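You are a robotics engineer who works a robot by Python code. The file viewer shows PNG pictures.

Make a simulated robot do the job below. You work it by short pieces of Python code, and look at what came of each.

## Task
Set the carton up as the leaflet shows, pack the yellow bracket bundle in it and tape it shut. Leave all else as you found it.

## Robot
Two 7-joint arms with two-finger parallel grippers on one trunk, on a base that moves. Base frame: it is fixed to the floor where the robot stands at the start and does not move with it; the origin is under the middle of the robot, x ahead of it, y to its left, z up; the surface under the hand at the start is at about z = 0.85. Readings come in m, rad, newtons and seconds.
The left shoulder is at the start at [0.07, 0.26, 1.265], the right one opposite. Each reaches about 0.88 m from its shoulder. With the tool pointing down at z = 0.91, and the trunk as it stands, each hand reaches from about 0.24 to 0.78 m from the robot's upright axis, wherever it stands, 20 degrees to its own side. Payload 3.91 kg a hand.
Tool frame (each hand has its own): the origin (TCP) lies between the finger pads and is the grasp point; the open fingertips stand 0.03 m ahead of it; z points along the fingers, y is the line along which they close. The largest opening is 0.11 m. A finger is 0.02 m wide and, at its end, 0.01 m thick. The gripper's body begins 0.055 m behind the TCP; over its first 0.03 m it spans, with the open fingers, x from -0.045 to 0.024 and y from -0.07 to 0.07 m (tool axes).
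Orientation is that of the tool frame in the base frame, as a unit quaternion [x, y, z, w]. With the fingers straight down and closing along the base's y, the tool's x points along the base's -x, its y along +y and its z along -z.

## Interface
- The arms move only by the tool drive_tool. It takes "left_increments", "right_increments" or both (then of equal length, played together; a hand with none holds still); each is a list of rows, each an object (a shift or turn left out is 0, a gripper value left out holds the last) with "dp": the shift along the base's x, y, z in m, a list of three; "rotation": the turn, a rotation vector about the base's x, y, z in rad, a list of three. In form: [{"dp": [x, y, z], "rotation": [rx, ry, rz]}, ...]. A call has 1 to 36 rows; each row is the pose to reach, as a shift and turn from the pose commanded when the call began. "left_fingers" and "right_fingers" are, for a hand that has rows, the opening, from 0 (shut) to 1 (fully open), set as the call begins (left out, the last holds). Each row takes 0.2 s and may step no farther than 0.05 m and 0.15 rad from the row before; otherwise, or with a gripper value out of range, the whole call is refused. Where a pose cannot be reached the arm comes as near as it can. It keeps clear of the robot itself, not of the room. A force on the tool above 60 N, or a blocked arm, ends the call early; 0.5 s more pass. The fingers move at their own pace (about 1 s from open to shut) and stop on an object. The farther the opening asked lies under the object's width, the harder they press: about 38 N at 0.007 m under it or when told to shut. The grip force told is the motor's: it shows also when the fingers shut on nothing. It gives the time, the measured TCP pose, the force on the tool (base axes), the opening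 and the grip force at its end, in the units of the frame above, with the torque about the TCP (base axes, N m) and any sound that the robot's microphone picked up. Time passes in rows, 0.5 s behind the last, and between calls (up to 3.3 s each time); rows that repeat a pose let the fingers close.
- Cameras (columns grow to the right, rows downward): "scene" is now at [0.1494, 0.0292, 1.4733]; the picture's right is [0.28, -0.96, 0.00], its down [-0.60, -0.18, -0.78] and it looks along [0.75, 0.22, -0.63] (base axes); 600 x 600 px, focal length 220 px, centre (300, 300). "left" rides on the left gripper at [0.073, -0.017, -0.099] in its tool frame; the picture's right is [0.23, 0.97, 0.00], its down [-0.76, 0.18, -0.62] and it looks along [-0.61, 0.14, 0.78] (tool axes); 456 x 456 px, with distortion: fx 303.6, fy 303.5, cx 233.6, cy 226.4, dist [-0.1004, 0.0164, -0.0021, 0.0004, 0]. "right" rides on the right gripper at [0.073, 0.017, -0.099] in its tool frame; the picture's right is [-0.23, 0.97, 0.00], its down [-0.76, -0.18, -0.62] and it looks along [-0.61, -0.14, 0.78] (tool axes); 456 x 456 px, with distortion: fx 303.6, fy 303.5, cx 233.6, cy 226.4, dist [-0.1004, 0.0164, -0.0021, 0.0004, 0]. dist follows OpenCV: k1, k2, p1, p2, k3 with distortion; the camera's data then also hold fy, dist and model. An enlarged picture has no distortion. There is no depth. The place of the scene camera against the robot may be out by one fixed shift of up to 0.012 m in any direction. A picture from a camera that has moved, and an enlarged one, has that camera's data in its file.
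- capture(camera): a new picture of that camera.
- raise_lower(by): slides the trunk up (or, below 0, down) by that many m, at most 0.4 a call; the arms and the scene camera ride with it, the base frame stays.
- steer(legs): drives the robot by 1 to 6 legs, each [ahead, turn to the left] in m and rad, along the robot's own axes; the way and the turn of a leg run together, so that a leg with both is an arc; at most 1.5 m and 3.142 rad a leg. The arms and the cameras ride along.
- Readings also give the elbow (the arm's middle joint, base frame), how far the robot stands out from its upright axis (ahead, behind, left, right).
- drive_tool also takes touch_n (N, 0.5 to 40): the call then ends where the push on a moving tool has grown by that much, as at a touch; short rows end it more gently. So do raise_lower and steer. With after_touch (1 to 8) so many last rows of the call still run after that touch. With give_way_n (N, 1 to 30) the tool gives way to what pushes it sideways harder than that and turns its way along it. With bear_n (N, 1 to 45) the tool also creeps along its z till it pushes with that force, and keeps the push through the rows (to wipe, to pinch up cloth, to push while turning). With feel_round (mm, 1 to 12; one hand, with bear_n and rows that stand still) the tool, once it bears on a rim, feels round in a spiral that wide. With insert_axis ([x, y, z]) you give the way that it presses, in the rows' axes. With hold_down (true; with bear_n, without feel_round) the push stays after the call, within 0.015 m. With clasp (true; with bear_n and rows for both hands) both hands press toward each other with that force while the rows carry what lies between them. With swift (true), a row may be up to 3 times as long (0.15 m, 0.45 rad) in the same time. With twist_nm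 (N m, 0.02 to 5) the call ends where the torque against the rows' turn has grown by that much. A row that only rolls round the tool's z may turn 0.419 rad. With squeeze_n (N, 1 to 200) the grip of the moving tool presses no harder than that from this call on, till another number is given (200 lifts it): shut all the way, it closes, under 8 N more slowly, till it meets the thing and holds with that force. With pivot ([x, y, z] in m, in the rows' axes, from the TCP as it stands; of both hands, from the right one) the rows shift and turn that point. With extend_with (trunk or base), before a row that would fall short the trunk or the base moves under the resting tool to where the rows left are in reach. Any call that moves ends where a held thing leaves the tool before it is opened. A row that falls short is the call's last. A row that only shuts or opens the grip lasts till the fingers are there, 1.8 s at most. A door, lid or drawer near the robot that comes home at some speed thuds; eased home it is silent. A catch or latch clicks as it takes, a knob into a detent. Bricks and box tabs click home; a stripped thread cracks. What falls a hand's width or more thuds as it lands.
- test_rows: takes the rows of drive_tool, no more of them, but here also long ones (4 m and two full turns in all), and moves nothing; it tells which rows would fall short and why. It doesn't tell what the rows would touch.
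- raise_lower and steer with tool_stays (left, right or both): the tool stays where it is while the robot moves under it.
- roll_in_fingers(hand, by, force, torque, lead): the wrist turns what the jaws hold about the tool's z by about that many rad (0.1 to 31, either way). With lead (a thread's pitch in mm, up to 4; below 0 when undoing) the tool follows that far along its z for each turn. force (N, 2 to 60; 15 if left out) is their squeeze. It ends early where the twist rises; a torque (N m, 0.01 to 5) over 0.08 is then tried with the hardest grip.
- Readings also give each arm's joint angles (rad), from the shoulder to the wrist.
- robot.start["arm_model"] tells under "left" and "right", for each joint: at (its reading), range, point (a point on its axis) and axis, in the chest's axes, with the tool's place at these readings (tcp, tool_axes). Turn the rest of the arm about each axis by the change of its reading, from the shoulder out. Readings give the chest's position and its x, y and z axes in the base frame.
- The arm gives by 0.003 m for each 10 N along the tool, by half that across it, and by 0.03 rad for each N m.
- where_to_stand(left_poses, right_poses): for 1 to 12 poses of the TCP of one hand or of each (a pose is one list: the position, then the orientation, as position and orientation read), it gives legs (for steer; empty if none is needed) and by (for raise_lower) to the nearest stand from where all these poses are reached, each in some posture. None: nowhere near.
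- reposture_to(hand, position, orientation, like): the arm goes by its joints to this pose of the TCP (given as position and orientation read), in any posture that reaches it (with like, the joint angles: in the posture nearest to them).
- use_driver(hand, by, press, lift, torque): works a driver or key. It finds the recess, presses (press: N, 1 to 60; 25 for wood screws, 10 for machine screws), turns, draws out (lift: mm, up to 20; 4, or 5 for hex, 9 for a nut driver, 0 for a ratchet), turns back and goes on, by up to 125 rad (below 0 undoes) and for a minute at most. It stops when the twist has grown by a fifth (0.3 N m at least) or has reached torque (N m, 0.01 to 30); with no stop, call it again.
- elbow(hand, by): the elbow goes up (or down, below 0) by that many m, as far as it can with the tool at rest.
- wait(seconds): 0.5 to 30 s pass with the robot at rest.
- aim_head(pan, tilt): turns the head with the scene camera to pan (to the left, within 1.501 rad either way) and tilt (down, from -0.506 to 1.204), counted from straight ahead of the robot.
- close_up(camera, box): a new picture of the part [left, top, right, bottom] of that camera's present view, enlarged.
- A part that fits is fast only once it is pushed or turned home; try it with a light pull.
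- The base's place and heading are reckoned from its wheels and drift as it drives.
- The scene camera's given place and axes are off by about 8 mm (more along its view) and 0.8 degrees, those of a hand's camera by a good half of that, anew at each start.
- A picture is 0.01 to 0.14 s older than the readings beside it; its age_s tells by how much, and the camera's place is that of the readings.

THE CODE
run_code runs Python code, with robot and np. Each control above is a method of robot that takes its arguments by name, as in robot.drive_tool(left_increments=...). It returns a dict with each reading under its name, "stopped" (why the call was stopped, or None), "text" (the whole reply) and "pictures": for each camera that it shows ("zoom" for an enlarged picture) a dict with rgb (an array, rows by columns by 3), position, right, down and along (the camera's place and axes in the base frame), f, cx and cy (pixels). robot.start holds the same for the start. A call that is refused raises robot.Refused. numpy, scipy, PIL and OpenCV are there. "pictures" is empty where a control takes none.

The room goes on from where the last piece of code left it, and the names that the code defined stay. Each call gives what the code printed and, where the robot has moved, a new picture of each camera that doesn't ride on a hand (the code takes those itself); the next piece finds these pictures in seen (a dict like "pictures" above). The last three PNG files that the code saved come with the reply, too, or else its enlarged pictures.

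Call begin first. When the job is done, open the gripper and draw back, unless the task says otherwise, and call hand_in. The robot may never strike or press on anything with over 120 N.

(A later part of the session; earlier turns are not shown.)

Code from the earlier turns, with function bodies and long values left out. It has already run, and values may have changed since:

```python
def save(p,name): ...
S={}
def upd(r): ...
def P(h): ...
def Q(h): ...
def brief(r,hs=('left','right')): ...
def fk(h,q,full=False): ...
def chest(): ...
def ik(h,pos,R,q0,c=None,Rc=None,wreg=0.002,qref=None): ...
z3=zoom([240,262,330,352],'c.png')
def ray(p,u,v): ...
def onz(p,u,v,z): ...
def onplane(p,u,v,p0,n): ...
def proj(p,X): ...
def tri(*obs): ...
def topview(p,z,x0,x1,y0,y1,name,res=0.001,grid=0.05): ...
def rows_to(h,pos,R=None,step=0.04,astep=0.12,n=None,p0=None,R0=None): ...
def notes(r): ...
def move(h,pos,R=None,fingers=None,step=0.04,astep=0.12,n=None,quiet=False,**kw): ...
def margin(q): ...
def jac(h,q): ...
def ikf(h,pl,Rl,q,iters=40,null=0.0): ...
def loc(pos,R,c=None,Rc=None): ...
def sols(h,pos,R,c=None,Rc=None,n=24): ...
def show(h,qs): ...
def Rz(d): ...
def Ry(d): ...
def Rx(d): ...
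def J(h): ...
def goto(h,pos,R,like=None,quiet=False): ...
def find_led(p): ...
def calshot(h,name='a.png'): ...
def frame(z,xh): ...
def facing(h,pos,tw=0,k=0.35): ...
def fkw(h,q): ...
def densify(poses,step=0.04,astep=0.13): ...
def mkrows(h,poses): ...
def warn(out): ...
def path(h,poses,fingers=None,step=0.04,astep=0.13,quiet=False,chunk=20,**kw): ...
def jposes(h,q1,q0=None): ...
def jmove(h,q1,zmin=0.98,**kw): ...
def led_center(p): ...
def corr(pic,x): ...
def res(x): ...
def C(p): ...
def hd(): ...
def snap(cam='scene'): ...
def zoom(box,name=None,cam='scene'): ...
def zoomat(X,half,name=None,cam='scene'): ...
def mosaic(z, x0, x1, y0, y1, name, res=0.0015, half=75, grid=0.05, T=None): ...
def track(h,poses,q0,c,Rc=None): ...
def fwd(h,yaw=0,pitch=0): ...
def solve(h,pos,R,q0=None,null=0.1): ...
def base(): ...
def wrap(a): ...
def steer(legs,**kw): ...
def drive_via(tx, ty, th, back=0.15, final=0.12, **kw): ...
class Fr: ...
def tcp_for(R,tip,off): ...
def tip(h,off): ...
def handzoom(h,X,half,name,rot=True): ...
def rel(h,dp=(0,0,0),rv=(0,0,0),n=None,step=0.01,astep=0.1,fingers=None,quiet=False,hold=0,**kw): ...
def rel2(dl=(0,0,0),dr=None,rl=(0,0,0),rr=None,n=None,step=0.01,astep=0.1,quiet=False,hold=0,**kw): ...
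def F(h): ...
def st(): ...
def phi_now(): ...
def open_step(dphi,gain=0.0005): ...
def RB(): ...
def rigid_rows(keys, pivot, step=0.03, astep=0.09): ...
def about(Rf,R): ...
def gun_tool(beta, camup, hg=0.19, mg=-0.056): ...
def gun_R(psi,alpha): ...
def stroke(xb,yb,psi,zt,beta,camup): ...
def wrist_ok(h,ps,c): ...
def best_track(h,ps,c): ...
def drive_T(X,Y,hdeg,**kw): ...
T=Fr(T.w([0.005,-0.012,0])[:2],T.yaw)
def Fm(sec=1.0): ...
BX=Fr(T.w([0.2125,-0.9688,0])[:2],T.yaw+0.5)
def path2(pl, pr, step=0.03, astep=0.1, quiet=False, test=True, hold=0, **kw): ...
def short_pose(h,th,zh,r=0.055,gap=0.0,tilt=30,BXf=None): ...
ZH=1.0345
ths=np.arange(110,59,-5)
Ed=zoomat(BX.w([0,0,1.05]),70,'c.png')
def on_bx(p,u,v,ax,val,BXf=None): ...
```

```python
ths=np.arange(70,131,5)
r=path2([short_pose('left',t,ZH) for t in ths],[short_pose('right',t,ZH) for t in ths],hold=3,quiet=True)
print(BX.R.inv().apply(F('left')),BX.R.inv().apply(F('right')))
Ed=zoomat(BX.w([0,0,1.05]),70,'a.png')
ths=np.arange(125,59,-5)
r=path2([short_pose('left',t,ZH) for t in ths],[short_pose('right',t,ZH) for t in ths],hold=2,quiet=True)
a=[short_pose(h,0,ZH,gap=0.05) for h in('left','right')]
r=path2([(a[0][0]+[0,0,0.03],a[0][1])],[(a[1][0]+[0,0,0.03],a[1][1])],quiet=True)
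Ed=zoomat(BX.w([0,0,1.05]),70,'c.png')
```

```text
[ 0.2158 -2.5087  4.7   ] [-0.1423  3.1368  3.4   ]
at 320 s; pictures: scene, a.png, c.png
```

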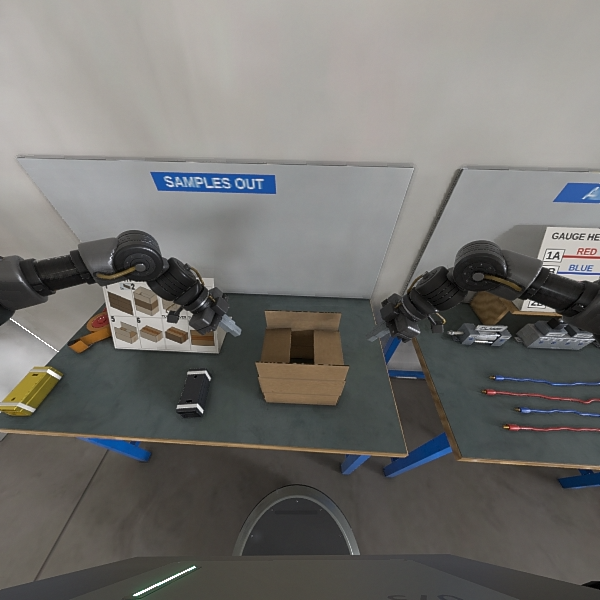

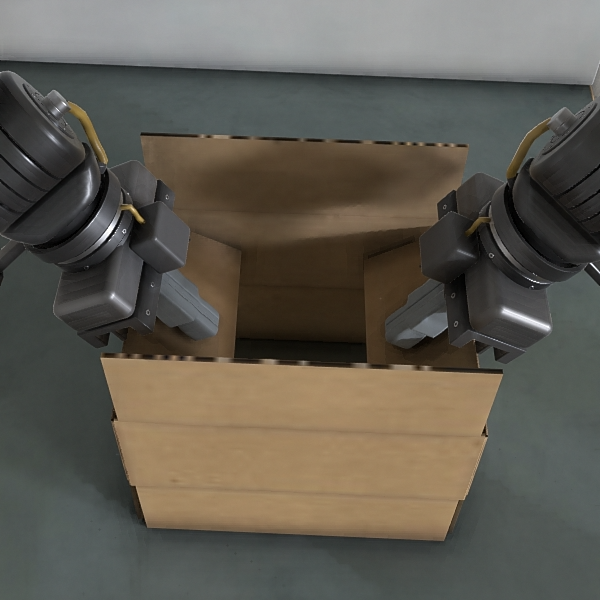

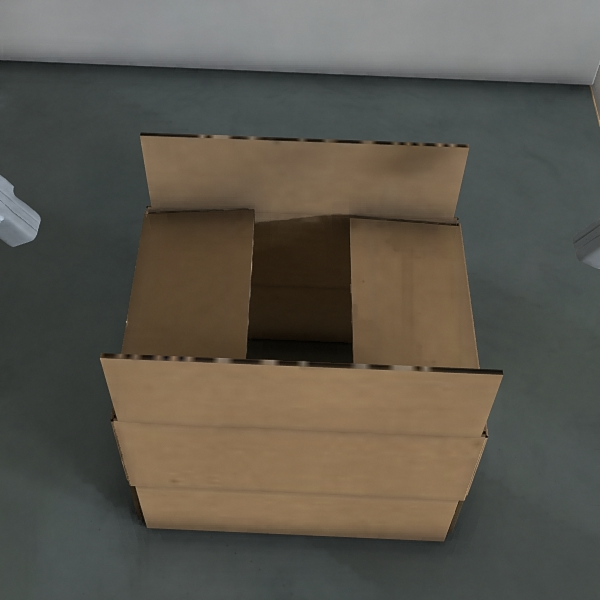

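```python
for nm,u,v,z in [('near top L',100,355,1.124),('near top R',503,371,1.124),('far top L',140,134,1.124),('far top R',469,146,1.124),('near foot L',147,527,.851),('near foot R',444,541,.851)]:
    print(nm,BX.l(onz(Ed,u,v,z)))
def long_pose(h,th,zh,r=0.06,gap=0.0,tilt=42,yo=0.0,side=None):
    s=1 if h=='left' else -1; t=np.radians(tilt); th=np.radians(th)
    side=-s if side is None else side   # -1 near flap, +1 far flap
    inw=np.array([0,-s,0.]); up=np.array([0,0,1.]); out=np.array([side,0,0.])
    z=inw*np.sin(t)-up*np.cos(t); R=frame(z,-inw)
    u=-out*np.sin(th)+up*np.cos(th); n=out*np.cos(th)+up*np.sin(th)
    sup=0.01*abs(R.apply([1,0,0])@n)+0.01*abs(R.apply([0,1,0])@n)
    tipc=out*0.0848+[0,s*yo,zh]+r*u+n*(0.0032+sup+gap)
    return BX.w(tipc-0.03*z),BX.R*R
ZL=1.0378
a=[long_pose(h,0,ZL,gap=0.025) for h in('left','right')]
up=np.array([0,0,0.08])
r=path2([(P('left')+[0,0,0.05],Q('left')),(a[0][0]+up,a[0][1]),a[0]],[(P('right')+[0,0,0.05],Q('right')),(a[1][0]+up,a[1][1]),a[1]])
Ed=zoomat(BX.w([0,0,1.08]),100,'c.png')
```

```text
near top L [-0.087   0.1166  1.124 ]
near top R [-0.0868 -0.1174  1.124 ]
far top L [0.0865 0.1195 1.124 ]
far top R [ 0.0863 -0.1142  1.124 ]
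near foot L [-0.085   0.1161  0.851 ]
near foot R [-0.0857 -0.1179  0.851 ]
t=324.2 stopped=None
 left p=[ 0.4757 -0.5573  1.1208] q=[ 0.724  0.588 -0.28   0.227] F=[0.0, 0.4, 0.6] T=[-0.01, 0.01, -0.01] open=0.0001 g=29.7
 right p=[ 0.7049 -0.649   1.1204] q=[-0.588  0.725  0.226  0.28 ] F=[-0.3, -0.2, -0.1] T=[-0.01, 0.02, 0.0] open=0.0000 g=29.6
  j [ 1.239  0.52  -1.552  2.096 -0.833 -0.211  1.325] [ 1.342  0.318 -1.477  1.094 -0.956  0.314  0.834]
at 324 s; pictures: scene, c.png
```

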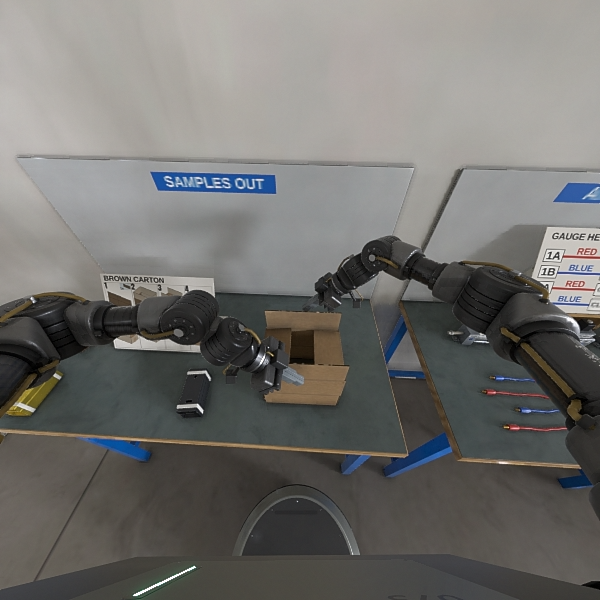

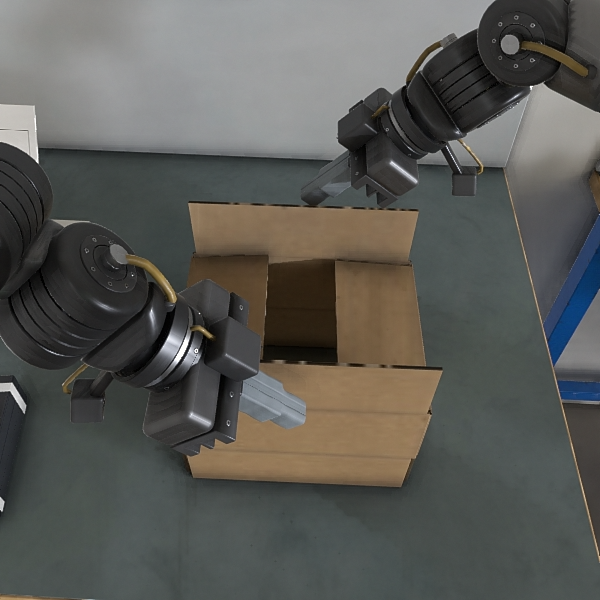

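```python
a=[long_pose(h,0,ZL,gap=0.004) for h in('left','right')]
r=path2([a[0]],[a[1]],step=0.01,quiet=True)
yo=lambda t:0.012*max(0,(t-40)/50)
for a0,a1 in((0,25),(30,50),(55,70),(75,85)):
    ths=np.arange(a0,a1+1,5)
    r=path2([long_pose('left',t,ZL,yo=yo(t)) for t in ths],[long_pose('right',t,ZL,yo=yo(t)) for t in ths],hold=3,quiet=True)
    print(a1,BX.R.inv().apply(F('left')),BX.R.inv().apply(F('right')))
    if r['bad'] or max(np.linalg.norm(F('left')),np.linalg.norm(F('right')))>12: break
Ed=zoomat(BX.w([0,0,1.05]),80,'c.png')
```

```text
25 [-7.8889  0.6048 -0.6   ] [ 7.5216 -1.2942 -1.7   ]
50 [-8.4967  0.5805  0.2   ] [ 7.8113 -0.7231  0.9   ]
70 [-4.4219 -1.3291  2.    ] [4.2425 1.7004 3.4   ]
85 [-1.0569 -2.7736  4.1   ] [1.0285 3.8913 4.5   ]
at 332 s; pictures: scene, c.png
```

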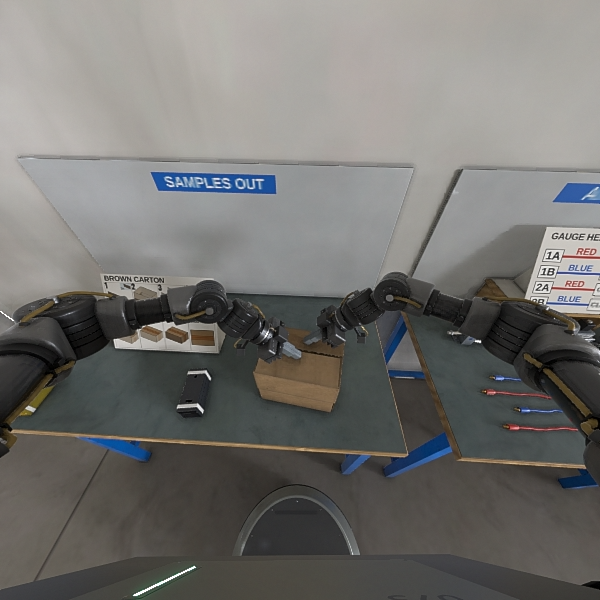

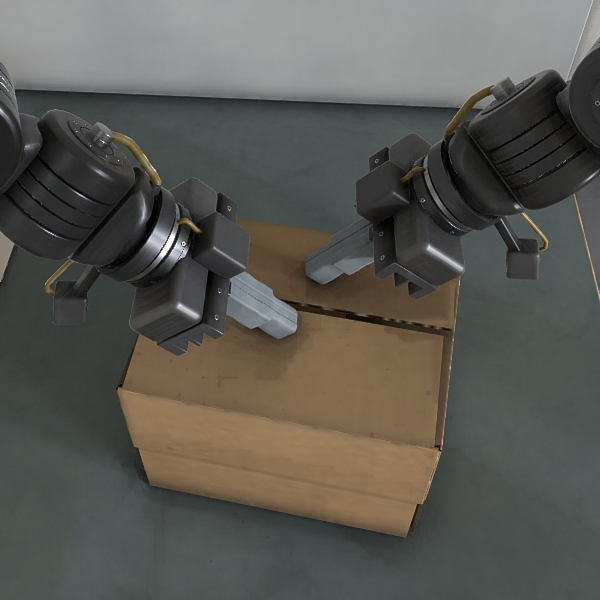

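```python
ys=[0.008,0.005,0.002,0.0]
r=path2([long_pose('left',85,ZL,yo=y) for y in ys],[long_pose('right',85,ZL,yo=y) for y in ys],hold=2,quiet=True)
print(BX.R.inv().apply(F('left')),BX.R.inv().apply(F('right')))
for i in range(6):
    rel2([0,0,-0.002],hold=3,quiet=True)
    print(BX.l(tip('left',[0.01,0,0.03]))[2],BX.l(tip('right',[0.01,0,0.03]))[2],BX.R.inv().apply(F('left')),BX.R.inv().apply(F('right')))
    if F('left')[2]+F('right')[2]>13: break
Ed=zoomat(BX.w([0,0,1.05]),80,'c.png')
```

```text
[-1.5457  2.0275  2.7   ] [ 0.3301 -2.0763  2.8   ]
1.0456350208065892 1.0448887831749625 [0.2653 1.1788 2.5   ] [-0.8363 -0.8891  4.2   ]
1.0432225485859978 1.0432563339702483 [-0.5667  2.2313  3.7   ] [ 0.7217 -1.9948  3.8   ]
1.0414587399417907 1.0421887831749623 [2.3132 2.6266 3.9   ] [-2.0683 -1.3499  5.5   ]
1.0400587399417907 1.0393887831749624 [2.5618 0.9419 3.9   ] [-0.7712 -1.6927  5.1   ]
1.0386827774658358 1.0391312699763158 [1.7338 1.4845 4.2   ] [-1.4809 -1.2276  6.9   ]
1.0384884817172892 1.0389381295079276 [2.2805 1.8026 7.8   ] [-1.4157 -2.0312 11.6   ]
at 338 s; pictures: scene, c.png
```

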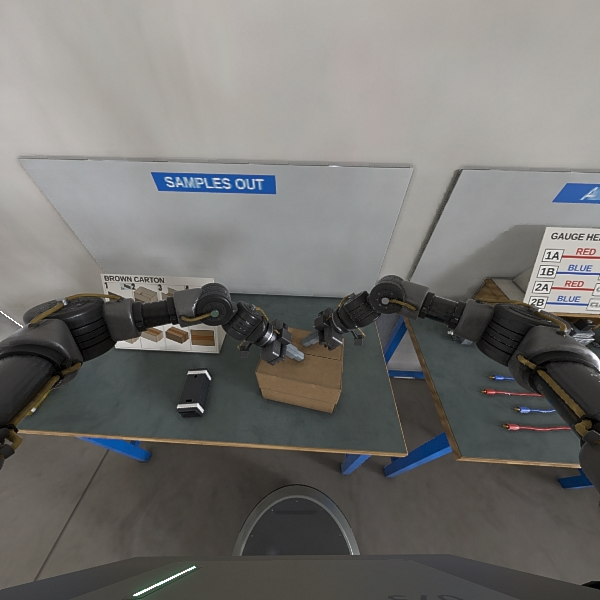

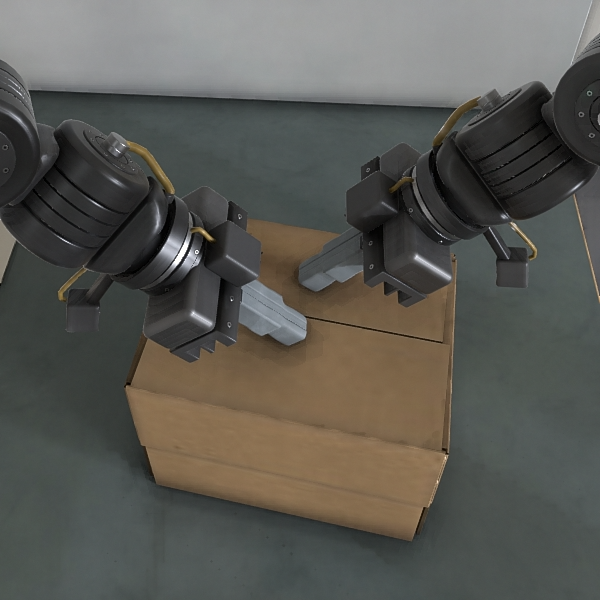

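```python
rel2([0,0,0.001],hold=1,quiet=True)
print(Fm(2)); print(Fm(20)); print(Fm(2))
Eclosed=zoomat(BX.w([0,0,1.0]),60,'a.png')
ths=np.arange(85,34,-5)
r=path2([long_pose('left',t,ZL) for t in ths],[long_pose('right',t,ZL) for t in ths],hold=2,quiet=True)
print(F('left'),F('right'))
rel2([0,0,0.04],step=0.02,quiet=True)
rel2(BX.R.apply([0.06,0.2,0.02]),BX.R.apply([-0.06,-0.2,0.02]),step=0.035,quiet=True)
Ed=zoomat(BX.w([0,0,1.0]),70,'c.png')
```

```text
(array([1.3, 3.2, 6. ]), array([-2.4, -1.7,  9.6]))
(array([1.9, 2.2, 7.5]), array([-2.2, -1.3,  9.1]))
(array([2.5, 2.5, 6.9]), array([-1.9, -2. ,  9.7]))
[ 0.2  0.1 -0.5] [-0.3  0.4  0.2]
at 368 s; pictures: scene, a.png, c.png
```

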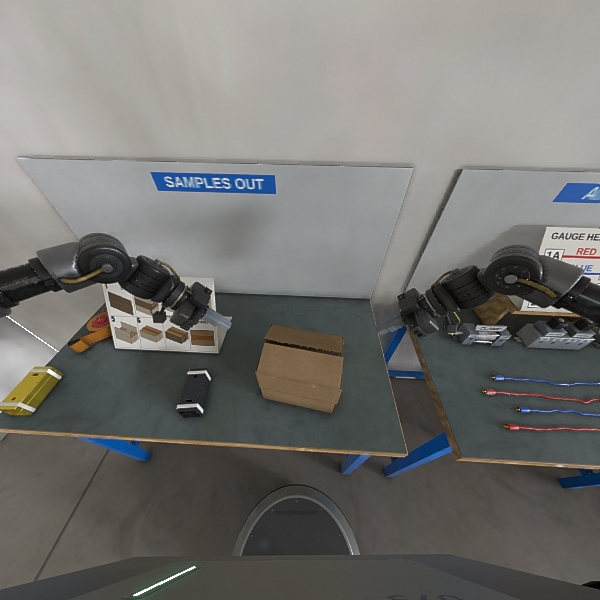

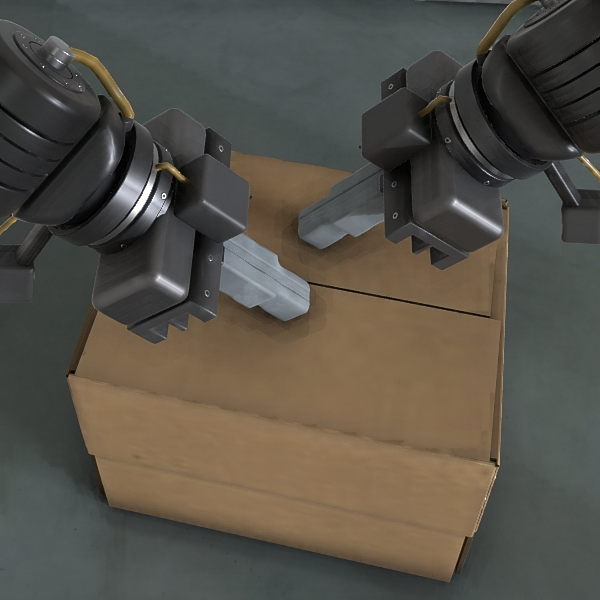

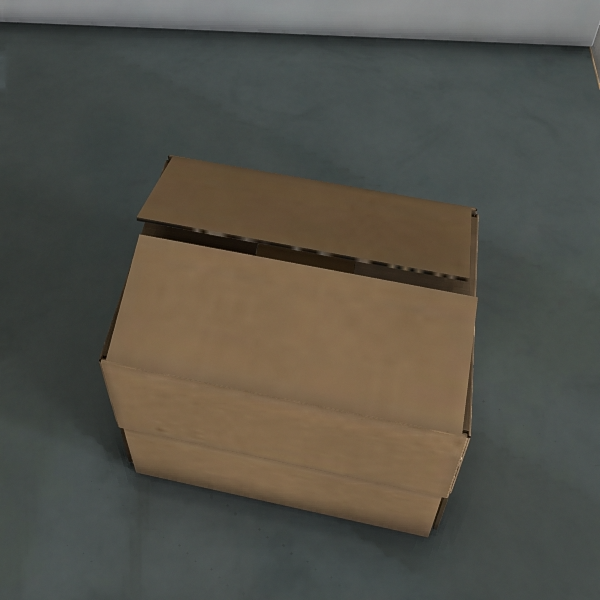

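```python
def fit_box(nl,nr,fl,fr):
    c=(nl+nr+fl+fr)/4; d=(nl-nr+fl-fr)/2; e=(fl-nl+fr-nr)/2
    yaw=np.degrees(np.arctan2(d[1],d[0]))-90; yaw2=np.degrees(np.arctan2(e[1],e[0]))
    print('centre T',T.l(c),'yaw T %.1f'%(yaw-T.yaw),'skew %.1f'%(yaw2-yaw),'L %.4f W %.4f'%(np.linalg.norm(d),np.linalg.norm(e)))
    return Fr(c,yaw)
BX=fit_box(onz(Ed,100,359,1.038),onz(Ed,469,437,1.038),onz(Ed,169,156,1.038),onz(Ed,477,208,1.038))
for u,v,s in((141,235,1),(477,298,-1),(137,217,1),(469,277,-1)):
    q=on_bx(Ed,u,v,1,s*0.117); print(q,np.degrees(np.arctan2(q[2]-1.04,0.085-abs(q[0]))))
print('feet',BX.l(onz(Ed,135,472,.851)),BX.l(onz(Ed,429,536,.851)))
```

```text
centre T [ 0.207  -0.9688  1.038 ] yaw T -9.0 skew 2.0 L 0.2419 W 0.1743
[0.0013 0.117  1.0546] 9.907096530758434
[-0.0208 -0.117   1.0899] 37.87564694403769
[0.0002 0.117  1.0783] 24.310106371560927
[ 0.0332 -0.117   1.028 ] -13.051749187235181
feet [-0.0878  0.1146  0.851 ] [-0.0869 -0.1207  0.851 ]
at 368 s; pictures: none, as the robot has not moved
```

```python
B=RB()
def park():
    B=RB()
    return path2([(B.w([0.42,0.2,1.18]),B.R*frame([0.5,-0.45,-0.75],[0,1,0]))],[(B.w([0.42,-0.2,1.18]),B.R*frame([0.5,0.45,-0.75],[0,-1,0]))],step=0.04,astep=0.13)
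park(); print(S['stands out'])
drive_T(-0.30,0.05,0,back=0.3,final=0.35)
print('robot in table frame',T.l(np.r_[base()[:2],0]),np.degrees(base()[2])-T.yaw)
upd(robot.aim_head(pan=-0.2,tilt=0.8))
```

```text
t=371.9 stopped=None
 left p=[ 0.5241 -0.3739  1.182 ] q=[0.755 0.55  0.015 0.358] F=[0.2, 0.3, 0.2] T=[-0.01, 0.02, 0.01] open=0.0001 g=29.7
 right p=[ 0.4617 -0.7709  1.1803] q=[-0.655  0.665 -0.072  0.351] F=[-0.3, -0.4, -1.1] T=[0.01, 0.02, 0.03] open=0.0000 g=29.3
  j [ 1.998  0.805 -2.546  2.513 -0.199 -0.702  0.937] [ 1.787  0.965 -2.164  2.512 -0.529 -0.665  0.993]
[0.448, 0.284, 0.601, 0.633]
[[-0.3    0.   ]
 [ 0.     1.56 ]
 [ 1.044  0.   ]
 [ 0.    -1.61 ]
 [ 0.35   0.   ]]
base [ 0.2965  0.5251 -0.188 ] -10.771606548459477 stopped None out [0.45, 0.284, 0.6, 0.633]
robot in table frame [-0.3137  0.0714  0.    ] 1.4883934515405226
at 390 s; pictures: scene
```

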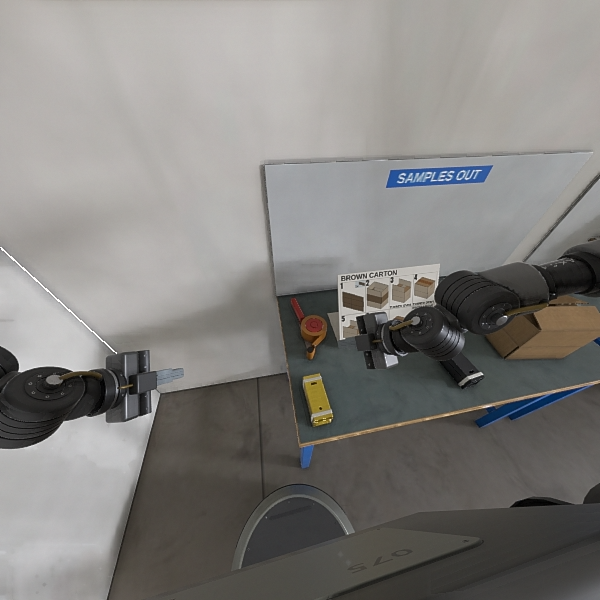

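```python
B=RB()
path('right',[(B.w([0.45,-0.42,1.25]),Q('right'))],quiet=True)
upd(robot.aim_head(pan=-0.9,tilt=0.6))
zoomat(BX.w([0,0,0.95]),50,'a.png')
upd(robot.aim_head(pan=-0.25,tilt=0.8))
G1=zoomat(T.w([0.42,-0.1,0.88]),50,'b.png')
M=mosaic(0.851,-0.05,0.7,-0.45,0.1,'c.png',res=0.001,half=60,T=T.w)
```

```text
at 395 s; pictures: scene, a.png, b.png, c.png
```

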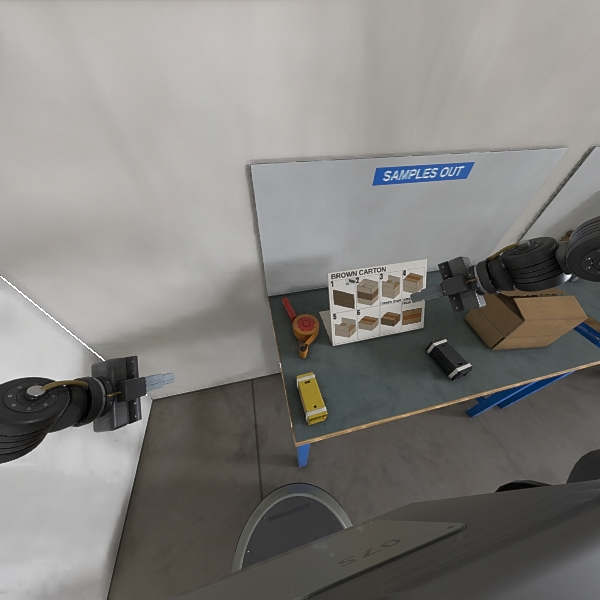

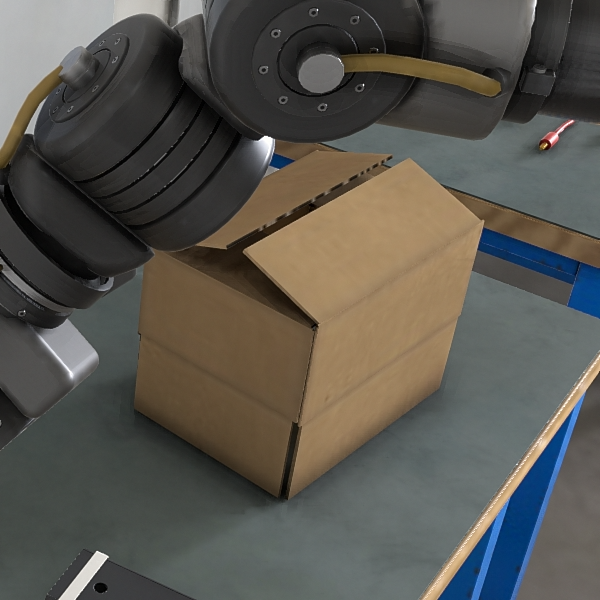

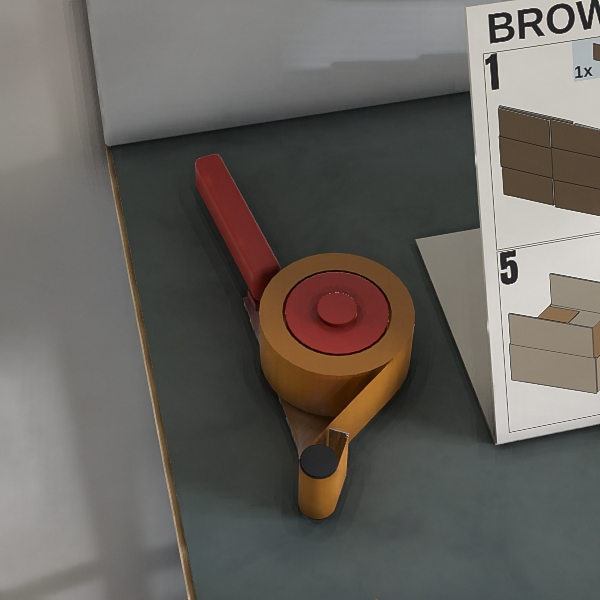

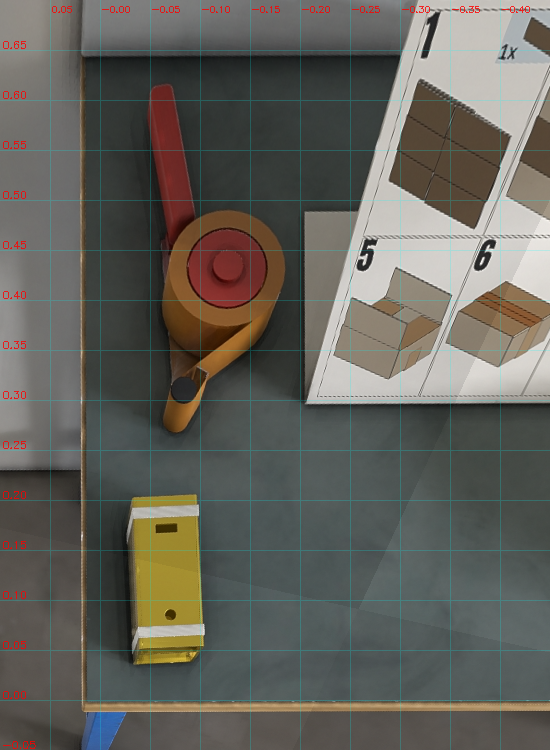

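```python
p=snap()
print('leg foot',T.l(onz(p,303,466,0)),'wall',T.l(onz(p,150,402,0)),T.l(onz(p,110,598,0)),'back wall',T.l(onz(p,250,379,0)))
print('table back-left',T.l(onz(G1,112,146,.851)),'left edge',T.l(onz(G1,197,598,.851)))
Gz=zoomat(T.w([0.0,0.0,0.85]),50,'a.png')
```

```text
leg foot [ 0.0447 -0.0372  0.    ] wall [0.6413 0.9316 0.    ] [-0.2199  0.9031 -0.    ] back wall [0.6559 0.232  0.    ]
table back-left [0.6429 0.0138 0.851 ] left edge [0.2311 0.0137 0.851 ]
at 395 s; pictures: a.png
```

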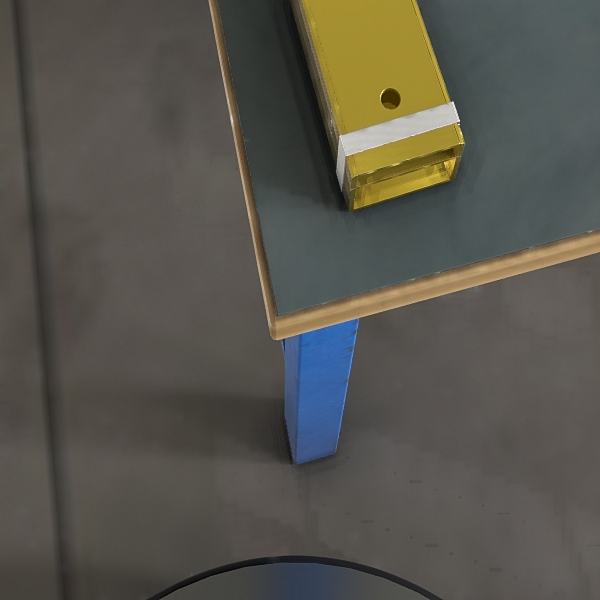

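```python
cor=onz(Gz,272,318,.851); e2=onz(Gz,598,231,.851); bl=onz(G1,109,146,.851)
print(T.l(cor),T.l(e2),T.l(bl))
T=Fr(cor,np.degrees(np.arctan2(*(bl-cor)[1::-1]))); print(T.yaw)
print('gun',T.l(onz(G1,318,460,.9065)),T.l(onz(G1,337,307,.908)),T.l(onz(G1,207,156,.8945)))
steer([[0,np.radians(44)],[0.135,0],[0,np.radians(-30)]])
print('robot in table frame',T.l(np.r_[base()[:2],0]),np.degrees(base()[2])-T.yaw)
for cz in (1.25,1.35,1.415):
    c=np.array(S['chest position']); c[2]=cz
    for up_ in(1,-1):
        R=T.R*Rz(15)*frame([0,0,-1],[up_,0,0])
        print(cz,up_); show('right',sols('right',T.w([0.48,-0.09,0.885]),R,c,chest()[1],n=10)[:3])
```

```text
[-0.002   0.0163  0.851 ] [-0.0021 -0.1582  0.851 ] [0.6434 0.0162 0.851 ]
-12.261654073123857
gun [ 0.2793 -0.09    0.9065] [ 0.3941 -0.1313  0.908 ] [ 0.5727 -0.0717  0.8945]
base [0.4085 0.5983 0.055 ] 3.1512678732195276 stopped None out [0.477, 0.284, 0.598, 0.708]
robot in table frame [-0.2177  0.1505  0.    ] 15.412921946343385
1.25 1
right [ 1.62 -0.04  2.16  1.13  1.04  0.29  0.43] m=0.36 elbow [ 0.45 -0.27  0.  ]
right [ 1.59  0.63 -2.08  1.1  -1.13  0.23 -1.04] m=0.34 elbow [ 0.39 -0.46 -0.01]
right [ 0.68  0.24  0.03  1.27  0.42 -2.    2.59] m=0.01 elbow [ 0.32 -0.35 -0.27]
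1.25 -1
right [ 1.58  0.63 -2.05  1.09 -1.14  0.22  2.09] m=0.32 elbow [ 0.39 -0.46 -0.01]
right [ 1.57 -0.07  2.03  1.09  1.16  0.2  -2.63] m=0.31 elbow [ 0.45 -0.26 -0.01]
right [ 0.67  0.19  0.2   1.29  0.04 -1.98 -0.3 ] m=0.02 elbow [ 0.32 -0.34 -0.27]
1.35 1
right [ 1.35  0.53 -2.01  0.83 -1.03  0.21 -1.17] m=0.44 elbow [ 0.4  -0.43 -0.09]
right [1.37 0.02 2.11 0.82 1.04 0.2  0.62] m=0.42 elbow [ 0.44 -0.29 -0.09]
right [ 0.68  0.15  0.08  0.96  0.72 -1.68  2.27] m=0.33 elbow [ 0.33 -0.32 -0.27]
1.35 -1
right [ 0.66  0.16  0.1   1.    0.56 -1.69 -0.73] m=0.32 elbow [ 0.32 -0.32 -0.28]
right [ 0.63  0.18  0.31  1.04 -0.35 -1.7   0.  ] m=0.31 elbow [ 0.31 -0.34 -0.28]
right [ 1.29  0.    1.81  0.71  1.2  -0.01 -2.31] m=0.26 elbow [ 0.43 -0.29 -0.11]
1.415 1
right [ 0.72  0.1   0.26  0.71  0.59 -1.4   2.3 ] m=0.51 elbow [ 0.34 -0.31 -0.26]
right [ 0.82  0.37 -0.13  0.47 -0.93 -1.13 -2.44] m=0.43 elbow [ 0.35 -0.39 -0.22]
right [ 1.21  0.38 -2.13  0.51 -0.89  0.38 -1.2 ] m=0.43 elbow [ 0.4  -0.38 -0.14]
1.415 -1
right [ 0.75  0.33  0.03  0.58 -0.81 -1.27  0.54] m=0.55 elbow [ 0.34 -0.38 -0.24]
right [ 0.65  0.16  0.22  0.81  0.14 -1.47 -0.41] m=0.53 elbow [ 0.32 -0.33 -0.28]
right [ 0.77  0.08  0.33  0.62  0.75 -1.32 -1.02] m=0.48 elbow [ 0.35 -0.3  -0.25]
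at 400 s; pictures: scene
```

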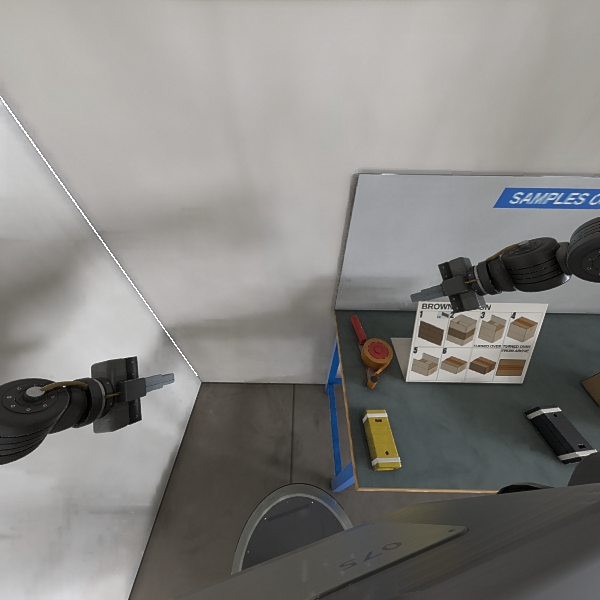

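```python
GUN_HOME=dict(roller=[0.2793,-0.089],hub=[0.3945,-0.130],end=[0.573,-0.071])
upd(robot.aim_head(pan=-0.55,tilt=0.8))
G2=zoomat(T.w([0.42,-0.1,0.88]),50,'c.png')
CAMOFF={'right':np.array([0.073,0.017,-0.099]),'left':np.array([0.073,-0.017,-0.099])}
Rv=T.R*frame([0,0.35,-0.94],[0,-1,0])
Rv=T.R*frame([0,-0.3,-0.95],[0,-1,0])
pos=T.w([0.30,-0.10,1.13])-Rv.apply(CAMOFF['right'])
print(T.l(pos),T.l(pos+Rv.apply([0,0,-0.19])))
r=path('right',[(T.w([0.22,-0.08,1.15]),T.R*frame([0.1,0.1,-1],[0,-1,0])),(pos,Rv)],fingers=1.0)
print(T.l(S['right_elbow']))
H1=snap('right'); save(H1,'a.png')
H1z=handzoom('right',T.w([0.29,-0.10,0.9065]),45,'b.png')
```

```text
[ 0.317  -0.0602  1.0136] [ 0.317  -0.003   1.1948]
t=404.8 stopped=None
 right p=[0.8859 0.2797 1.0156] q=[-0.62   0.77  -0.093 -0.119] F=[0.3, 0.3, 0.1] T=[0.01, 0.02, 0.02] open=0.1100 g=0.0
  j [ 1.557  0.555 -2.199  1.749 -1.248 -0.152  1.47 ]
[ 0.2892 -0.1642  1.4092]
at 405 s; pictures: scene, c.png, a.png, b.png
```

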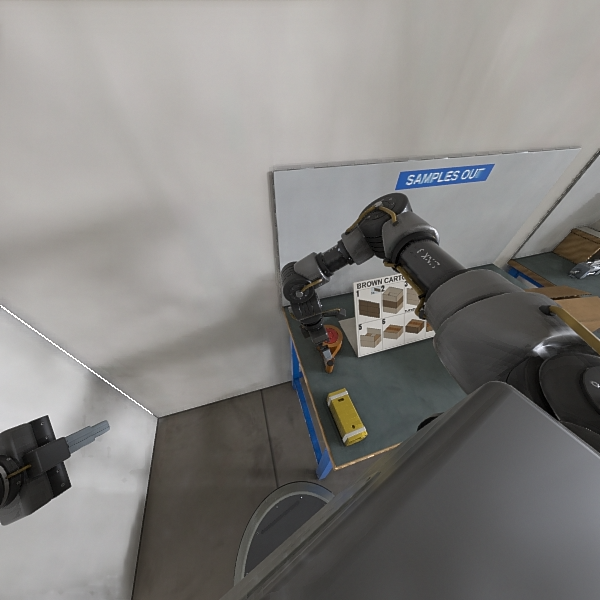

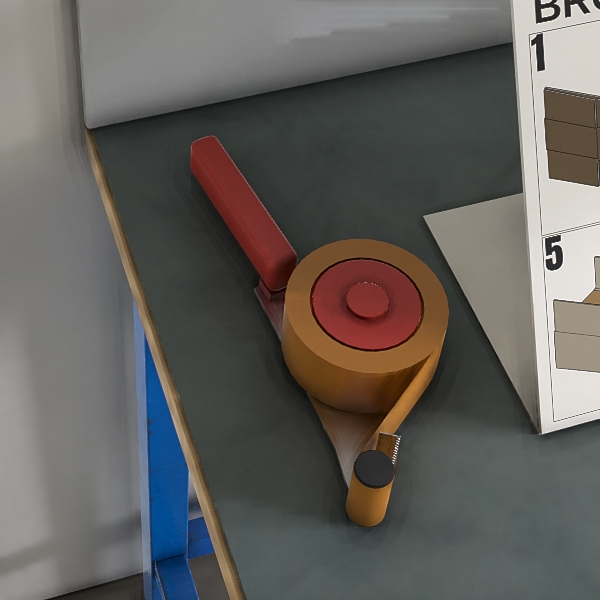

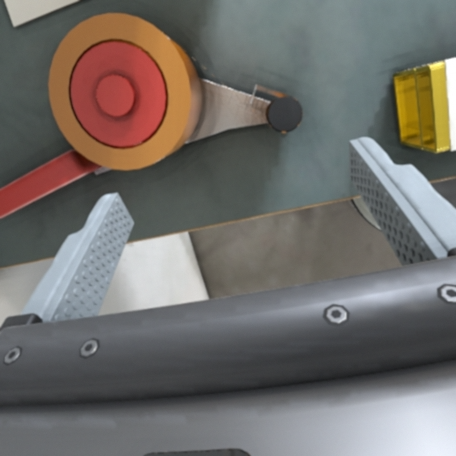

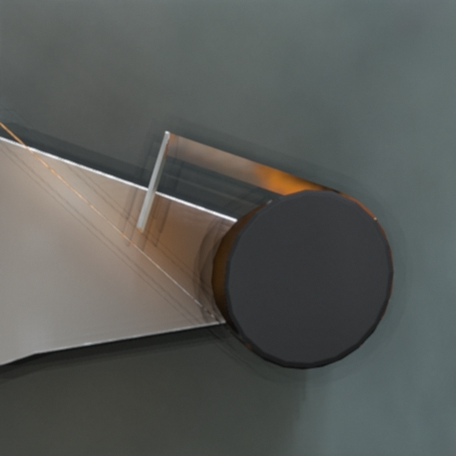

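```python
zt=0.9065
ro=onz(H1z,310,279,zt); print('roller r',np.linalg.norm(onz(H1z,310,191,zt)-onz(H1z,310,368,zt))/2,np.linalg.norm(onz(H1z,227,279,zt)-onz(H1z,393,279,zt))/2,T.l(ro))
hub=onz(H1,114,95,0.908); print('hub',T.l(hub),'roll r',np.linalg.norm(onz(H1,49,93,.903)-onz(H1,186,97,.903))/2)
h0=onz(H1,0,204,.8945); h1=onz(H1,85,164,.8945)
print('handle',T.l(h0),T.l(h1))
# scene camera: handle top face corners
for nm,u,v in(('end L',192,143),('end R',216,137),('root L',273,262),('root R',297,255)):
    print(nm,T.l(onz(G2,u,v,0.8945)))
print('scene roller',T.l(onz(G2,374,468,zt)),'hub',T.l(onz(G2,367,298,.908)))
print('tri end',tri((G1,207,156),(G2,204,139),(C(z3),510,49))[1], T.l(tri((G1,207,156),(G2,204,139))[0]))
e0=(onz(G2,192,143,.8945)+onz(G2,216,137,.8945))/2; e1=(onz(G2,273,262,.8945)+onz(G2,297,255,.8945))/2
hy=np.degrees(np.arctan2(*(e0-e1)[1::-1])); print('handle yaw T',hy-T.yaw)
GF=Fr(ro,hy)
for nm,q in(('blade tip',onz(H1z,167,132,0.905)),('blade root',onz(H1z,141,231,0.905)),('hub',hub),('h0',h0),('h1',h1)):
    print(nm,GF.l(q))
GS=Fr(onz(G2,374,468,zt),hy)
print('scene: hub',GS.l(onz(G2,367,298,.908)),'end',GS.l(e0),'root',GS.l(e1))
topview(H1,0.905,0.75,1.15,0.1,0.4,'a.png',res=0.0005,grid=0.05);
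```

```text
roller r 0.01194843808976113 0.011833360764535407 [ 0.2798 -0.0916  0.9065]
hub [ 0.3957 -0.1319  0.908 ] roll r 0.0528831831253613
handle [ 0.5423 -0.0748  0.8945] [ 0.4443 -0.0896  0.8945]
end L [ 0.57   -0.064   0.8945]
end R [ 0.571  -0.0831  0.8945]
root L [ 0.4484 -0.0864  0.8945]
root R [ 0.4496 -0.1044  0.8945]
scene roller [ 0.2784 -0.0913  0.9065] hub [ 0.3938 -0.1326  0.908 ]
tri end [0.0012, 0.0009, 0.0005] [ 0.5598 -0.07    0.9077]
handle yaw T 10.205402141779514
blade tip [ 0.0119 -0.026   0.905 ]
blade root [ 0.02   -0.0154  0.905 ]
hub [ 0.107  -0.0602  0.908 ]
h0 [ 0.2614 -0.03    0.8945]
h1 [ 0.1622 -0.0272  0.8945]
scene: hub [ 0.1062 -0.0611  0.908 ] end [ 0.2906 -0.0343  0.8945] root [ 0.1672 -0.0343  0.8945]
at 405 s; pictures: a.png
```

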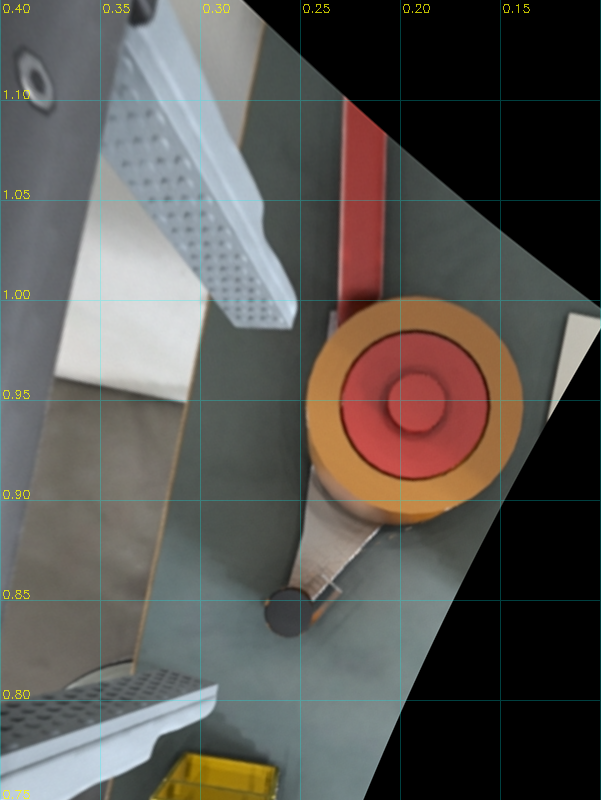

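```python
GF=Fr((ro+onz(G2,374,468,zt))/2,hy)
Rg=GF.R*frame([0,0,-1],[-1,0,0])
gp=GF.w([0.183,-0.032,0.886])
print(T.l(gp))
r=path('right',[(GF.w([0.1,-0.02,1.08]),Rz(-45)*Rg if False else T.R*frame([0,0,-1],[-0.7,-0.7,0])),(gp+[0,0,0.17],Rg)],fingers=0.5)
print(T.l(S['right_elbow']))
r=upd(robot.raise_lower(by=-0.09)); warn(r); print(P('right'),T.l(S['right_elbow']),J('right'))
H2=snap('right'); save(H2,'a.png')
G3=zoomat(T.w([0.42,-0.1,0.9]),55,'c.png')
```

```text
[ 0.4649 -0.0905  0.886 ]
t=407.7 stopped=None
 right p=[1.0243 0.2186 1.0561] q=[ 0.017  1.    -0.002 -0.001] F=[-0.6, -0.2, 0.8] T=[0.02, -0.03, 0.04] open=0.0555 g=0.1
  j [ 1.548  0.672 -2.     1.175 -1.152  0.15   2.196]
[ 0.2774 -0.2038  1.4089]
[1.0244 0.2177 0.9673] [ 0.2777 -0.2037  1.3245] [ 1.552  0.674 -2.005  1.176 -1.15   0.15   2.194]
at 409 s; pictures: scene, a.png, c.png
```

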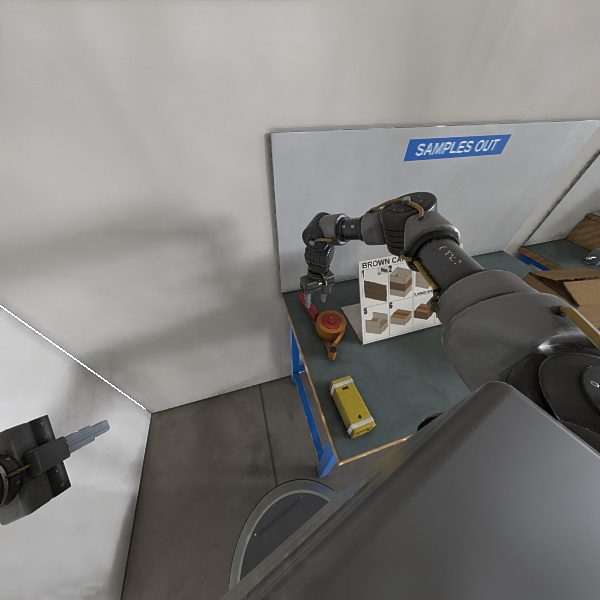

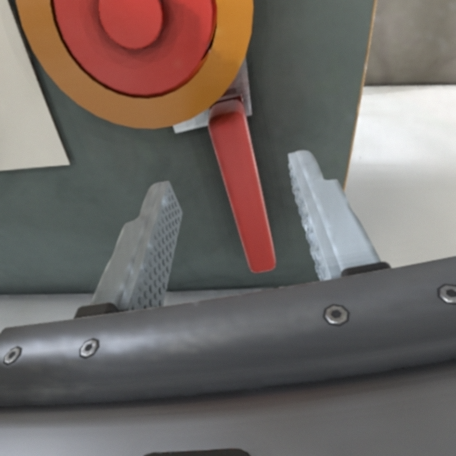

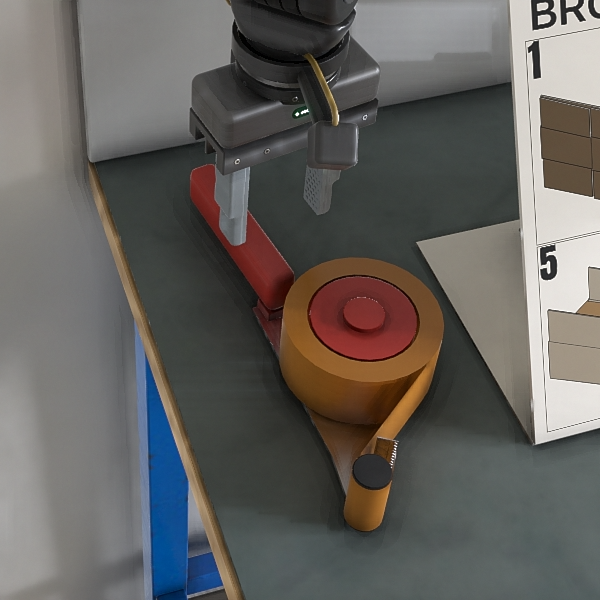

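```python
print(GF.l(onz(H2,228,116,.8945)),GF.l(onz(H2,263,269,.8945)),'hub',GF.l(onz(H2,131,17,.908)),'plate',GF.l(onz(H2,175,133,.854)),GF.l(onz(H2,252,115,.854)))
X,e=tri((H2,263,270),(G3,203,167)); print('end',GF.l(X),e)
print('scene',GF.l(onz(G3,203,168,.8945)),GF.l(onz(G3,281,279,.8945)),GF.l(onz(G3,373,470,.9065)),GF.l(onz(G3,364,313,.908)))
r=path('right',[(gp+[0,0,0.04],Rg)],fingers=0.45,step=0.015)
H3=snap('right'); save(H3,'a.png')
G4=zoomat(T.w([0.42,-0.1,0.9]),50,'c.png')
```

```text
[ 0.1651 -0.0317  0.8945] [ 0.2921 -0.0331  0.8945] hub [ 0.1068 -0.0618  0.908 ] plate [ 0.1813 -0.0757  0.854 ] [ 0.1812 -0.0191  0.854 ]
end [ 0.2887 -0.0328  0.8981] [0.0005, 0.0005]
scene [ 0.2905 -0.0338  0.8945] [ 0.1654 -0.0318  0.8945] [-0.0005 -0.0004  0.9065] [ 0.1046 -0.0605  0.908 ]
t=411.2 stopped=None
 right p=[1.0227 0.2182 0.9256] q=[ 0.02   1.    -0.001  0.001] F=[0.7, -0.4, -0.3] T=[0.0, 0.01, 0.02] open=0.0496 g=0.1
  j [ 1.468  0.648 -1.998  1.11  -1.091  0.133  2.178]
at 411 s; pictures: scene, a.png, c.png
```

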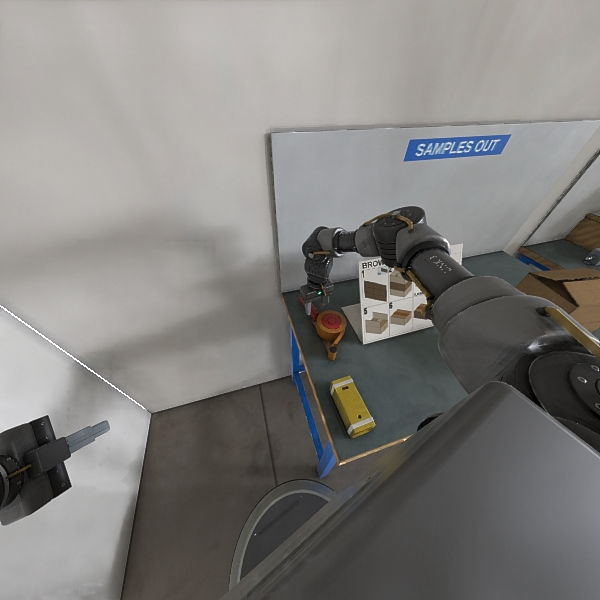

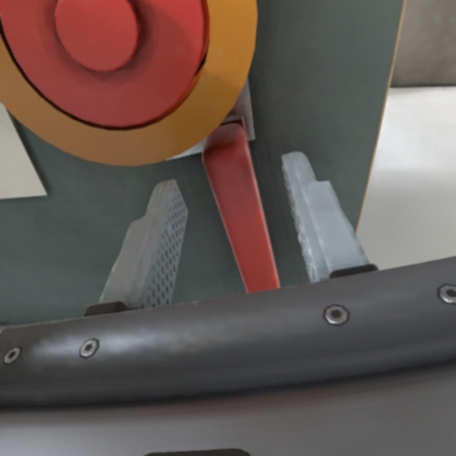

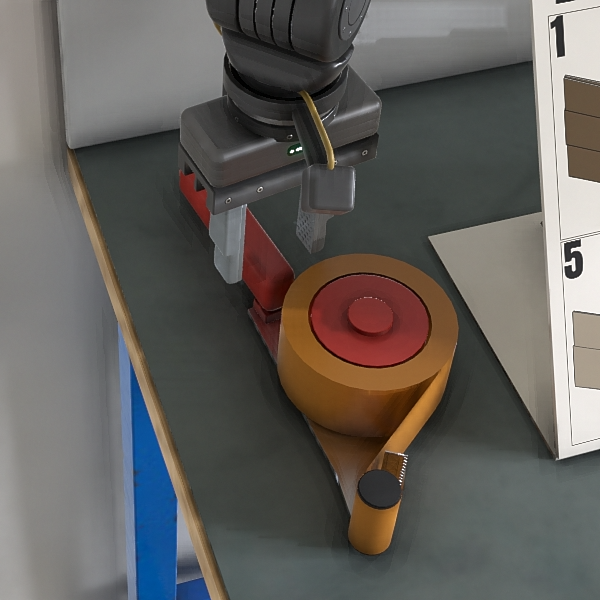

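```python
gp=GF.w([0.188,-0.032,0.888])
r=path('right',[(gp,Rg)],step=0.008,touch_n=5)
rel('right',fingers=0.0,hold=4)
GRASP=(P('right').copy(),Q('right')); print(GF.l(P('right')))
G5=zoomat(T.w([0.42,-0.1,0.9]),50,'a.png')
rel('right',[0,0,0.03],step=0.006,hold=4)
G6=zoomat(T.w([0.42,-0.1,0.9]),50,'b.png')
H4=snap('right'); save(H4,'c.png')
```

```text
t=413.2 stopped=None
 right p=[1.0291 0.2177 0.8909] q=[ 0.018  1.     0.001 -0.003] F=[-0.4, -1.1, -0.6] T=[0.0, -0.03, 0.02] open=0.0496 g=0.0
  j [ 1.388  0.585 -2.011  0.956 -1.038  0.175  2.114]
t=414.7 stopped=None
 right p=[1.0292 0.2174 0.8908] q=[ 0.018  1.     0.001 -0.003] F=[-1.0, 0.8, 0.0] T=[-0.06, -0.21, -0.05] open=0.0217 g=38.5
[ 0.1879 -0.0323  0.8908]
t=417.4 stopped=None
 right p=[1.0304 0.218  0.9197] q=[ 0.018  1.     0.    -0.002] F=[0.4, 0.3, -4.0] T=[0.08, -0.3, -0.01] open=0.0217 g=38.4
at 417 s; pictures: scene, a.png, b.png, c.png
```

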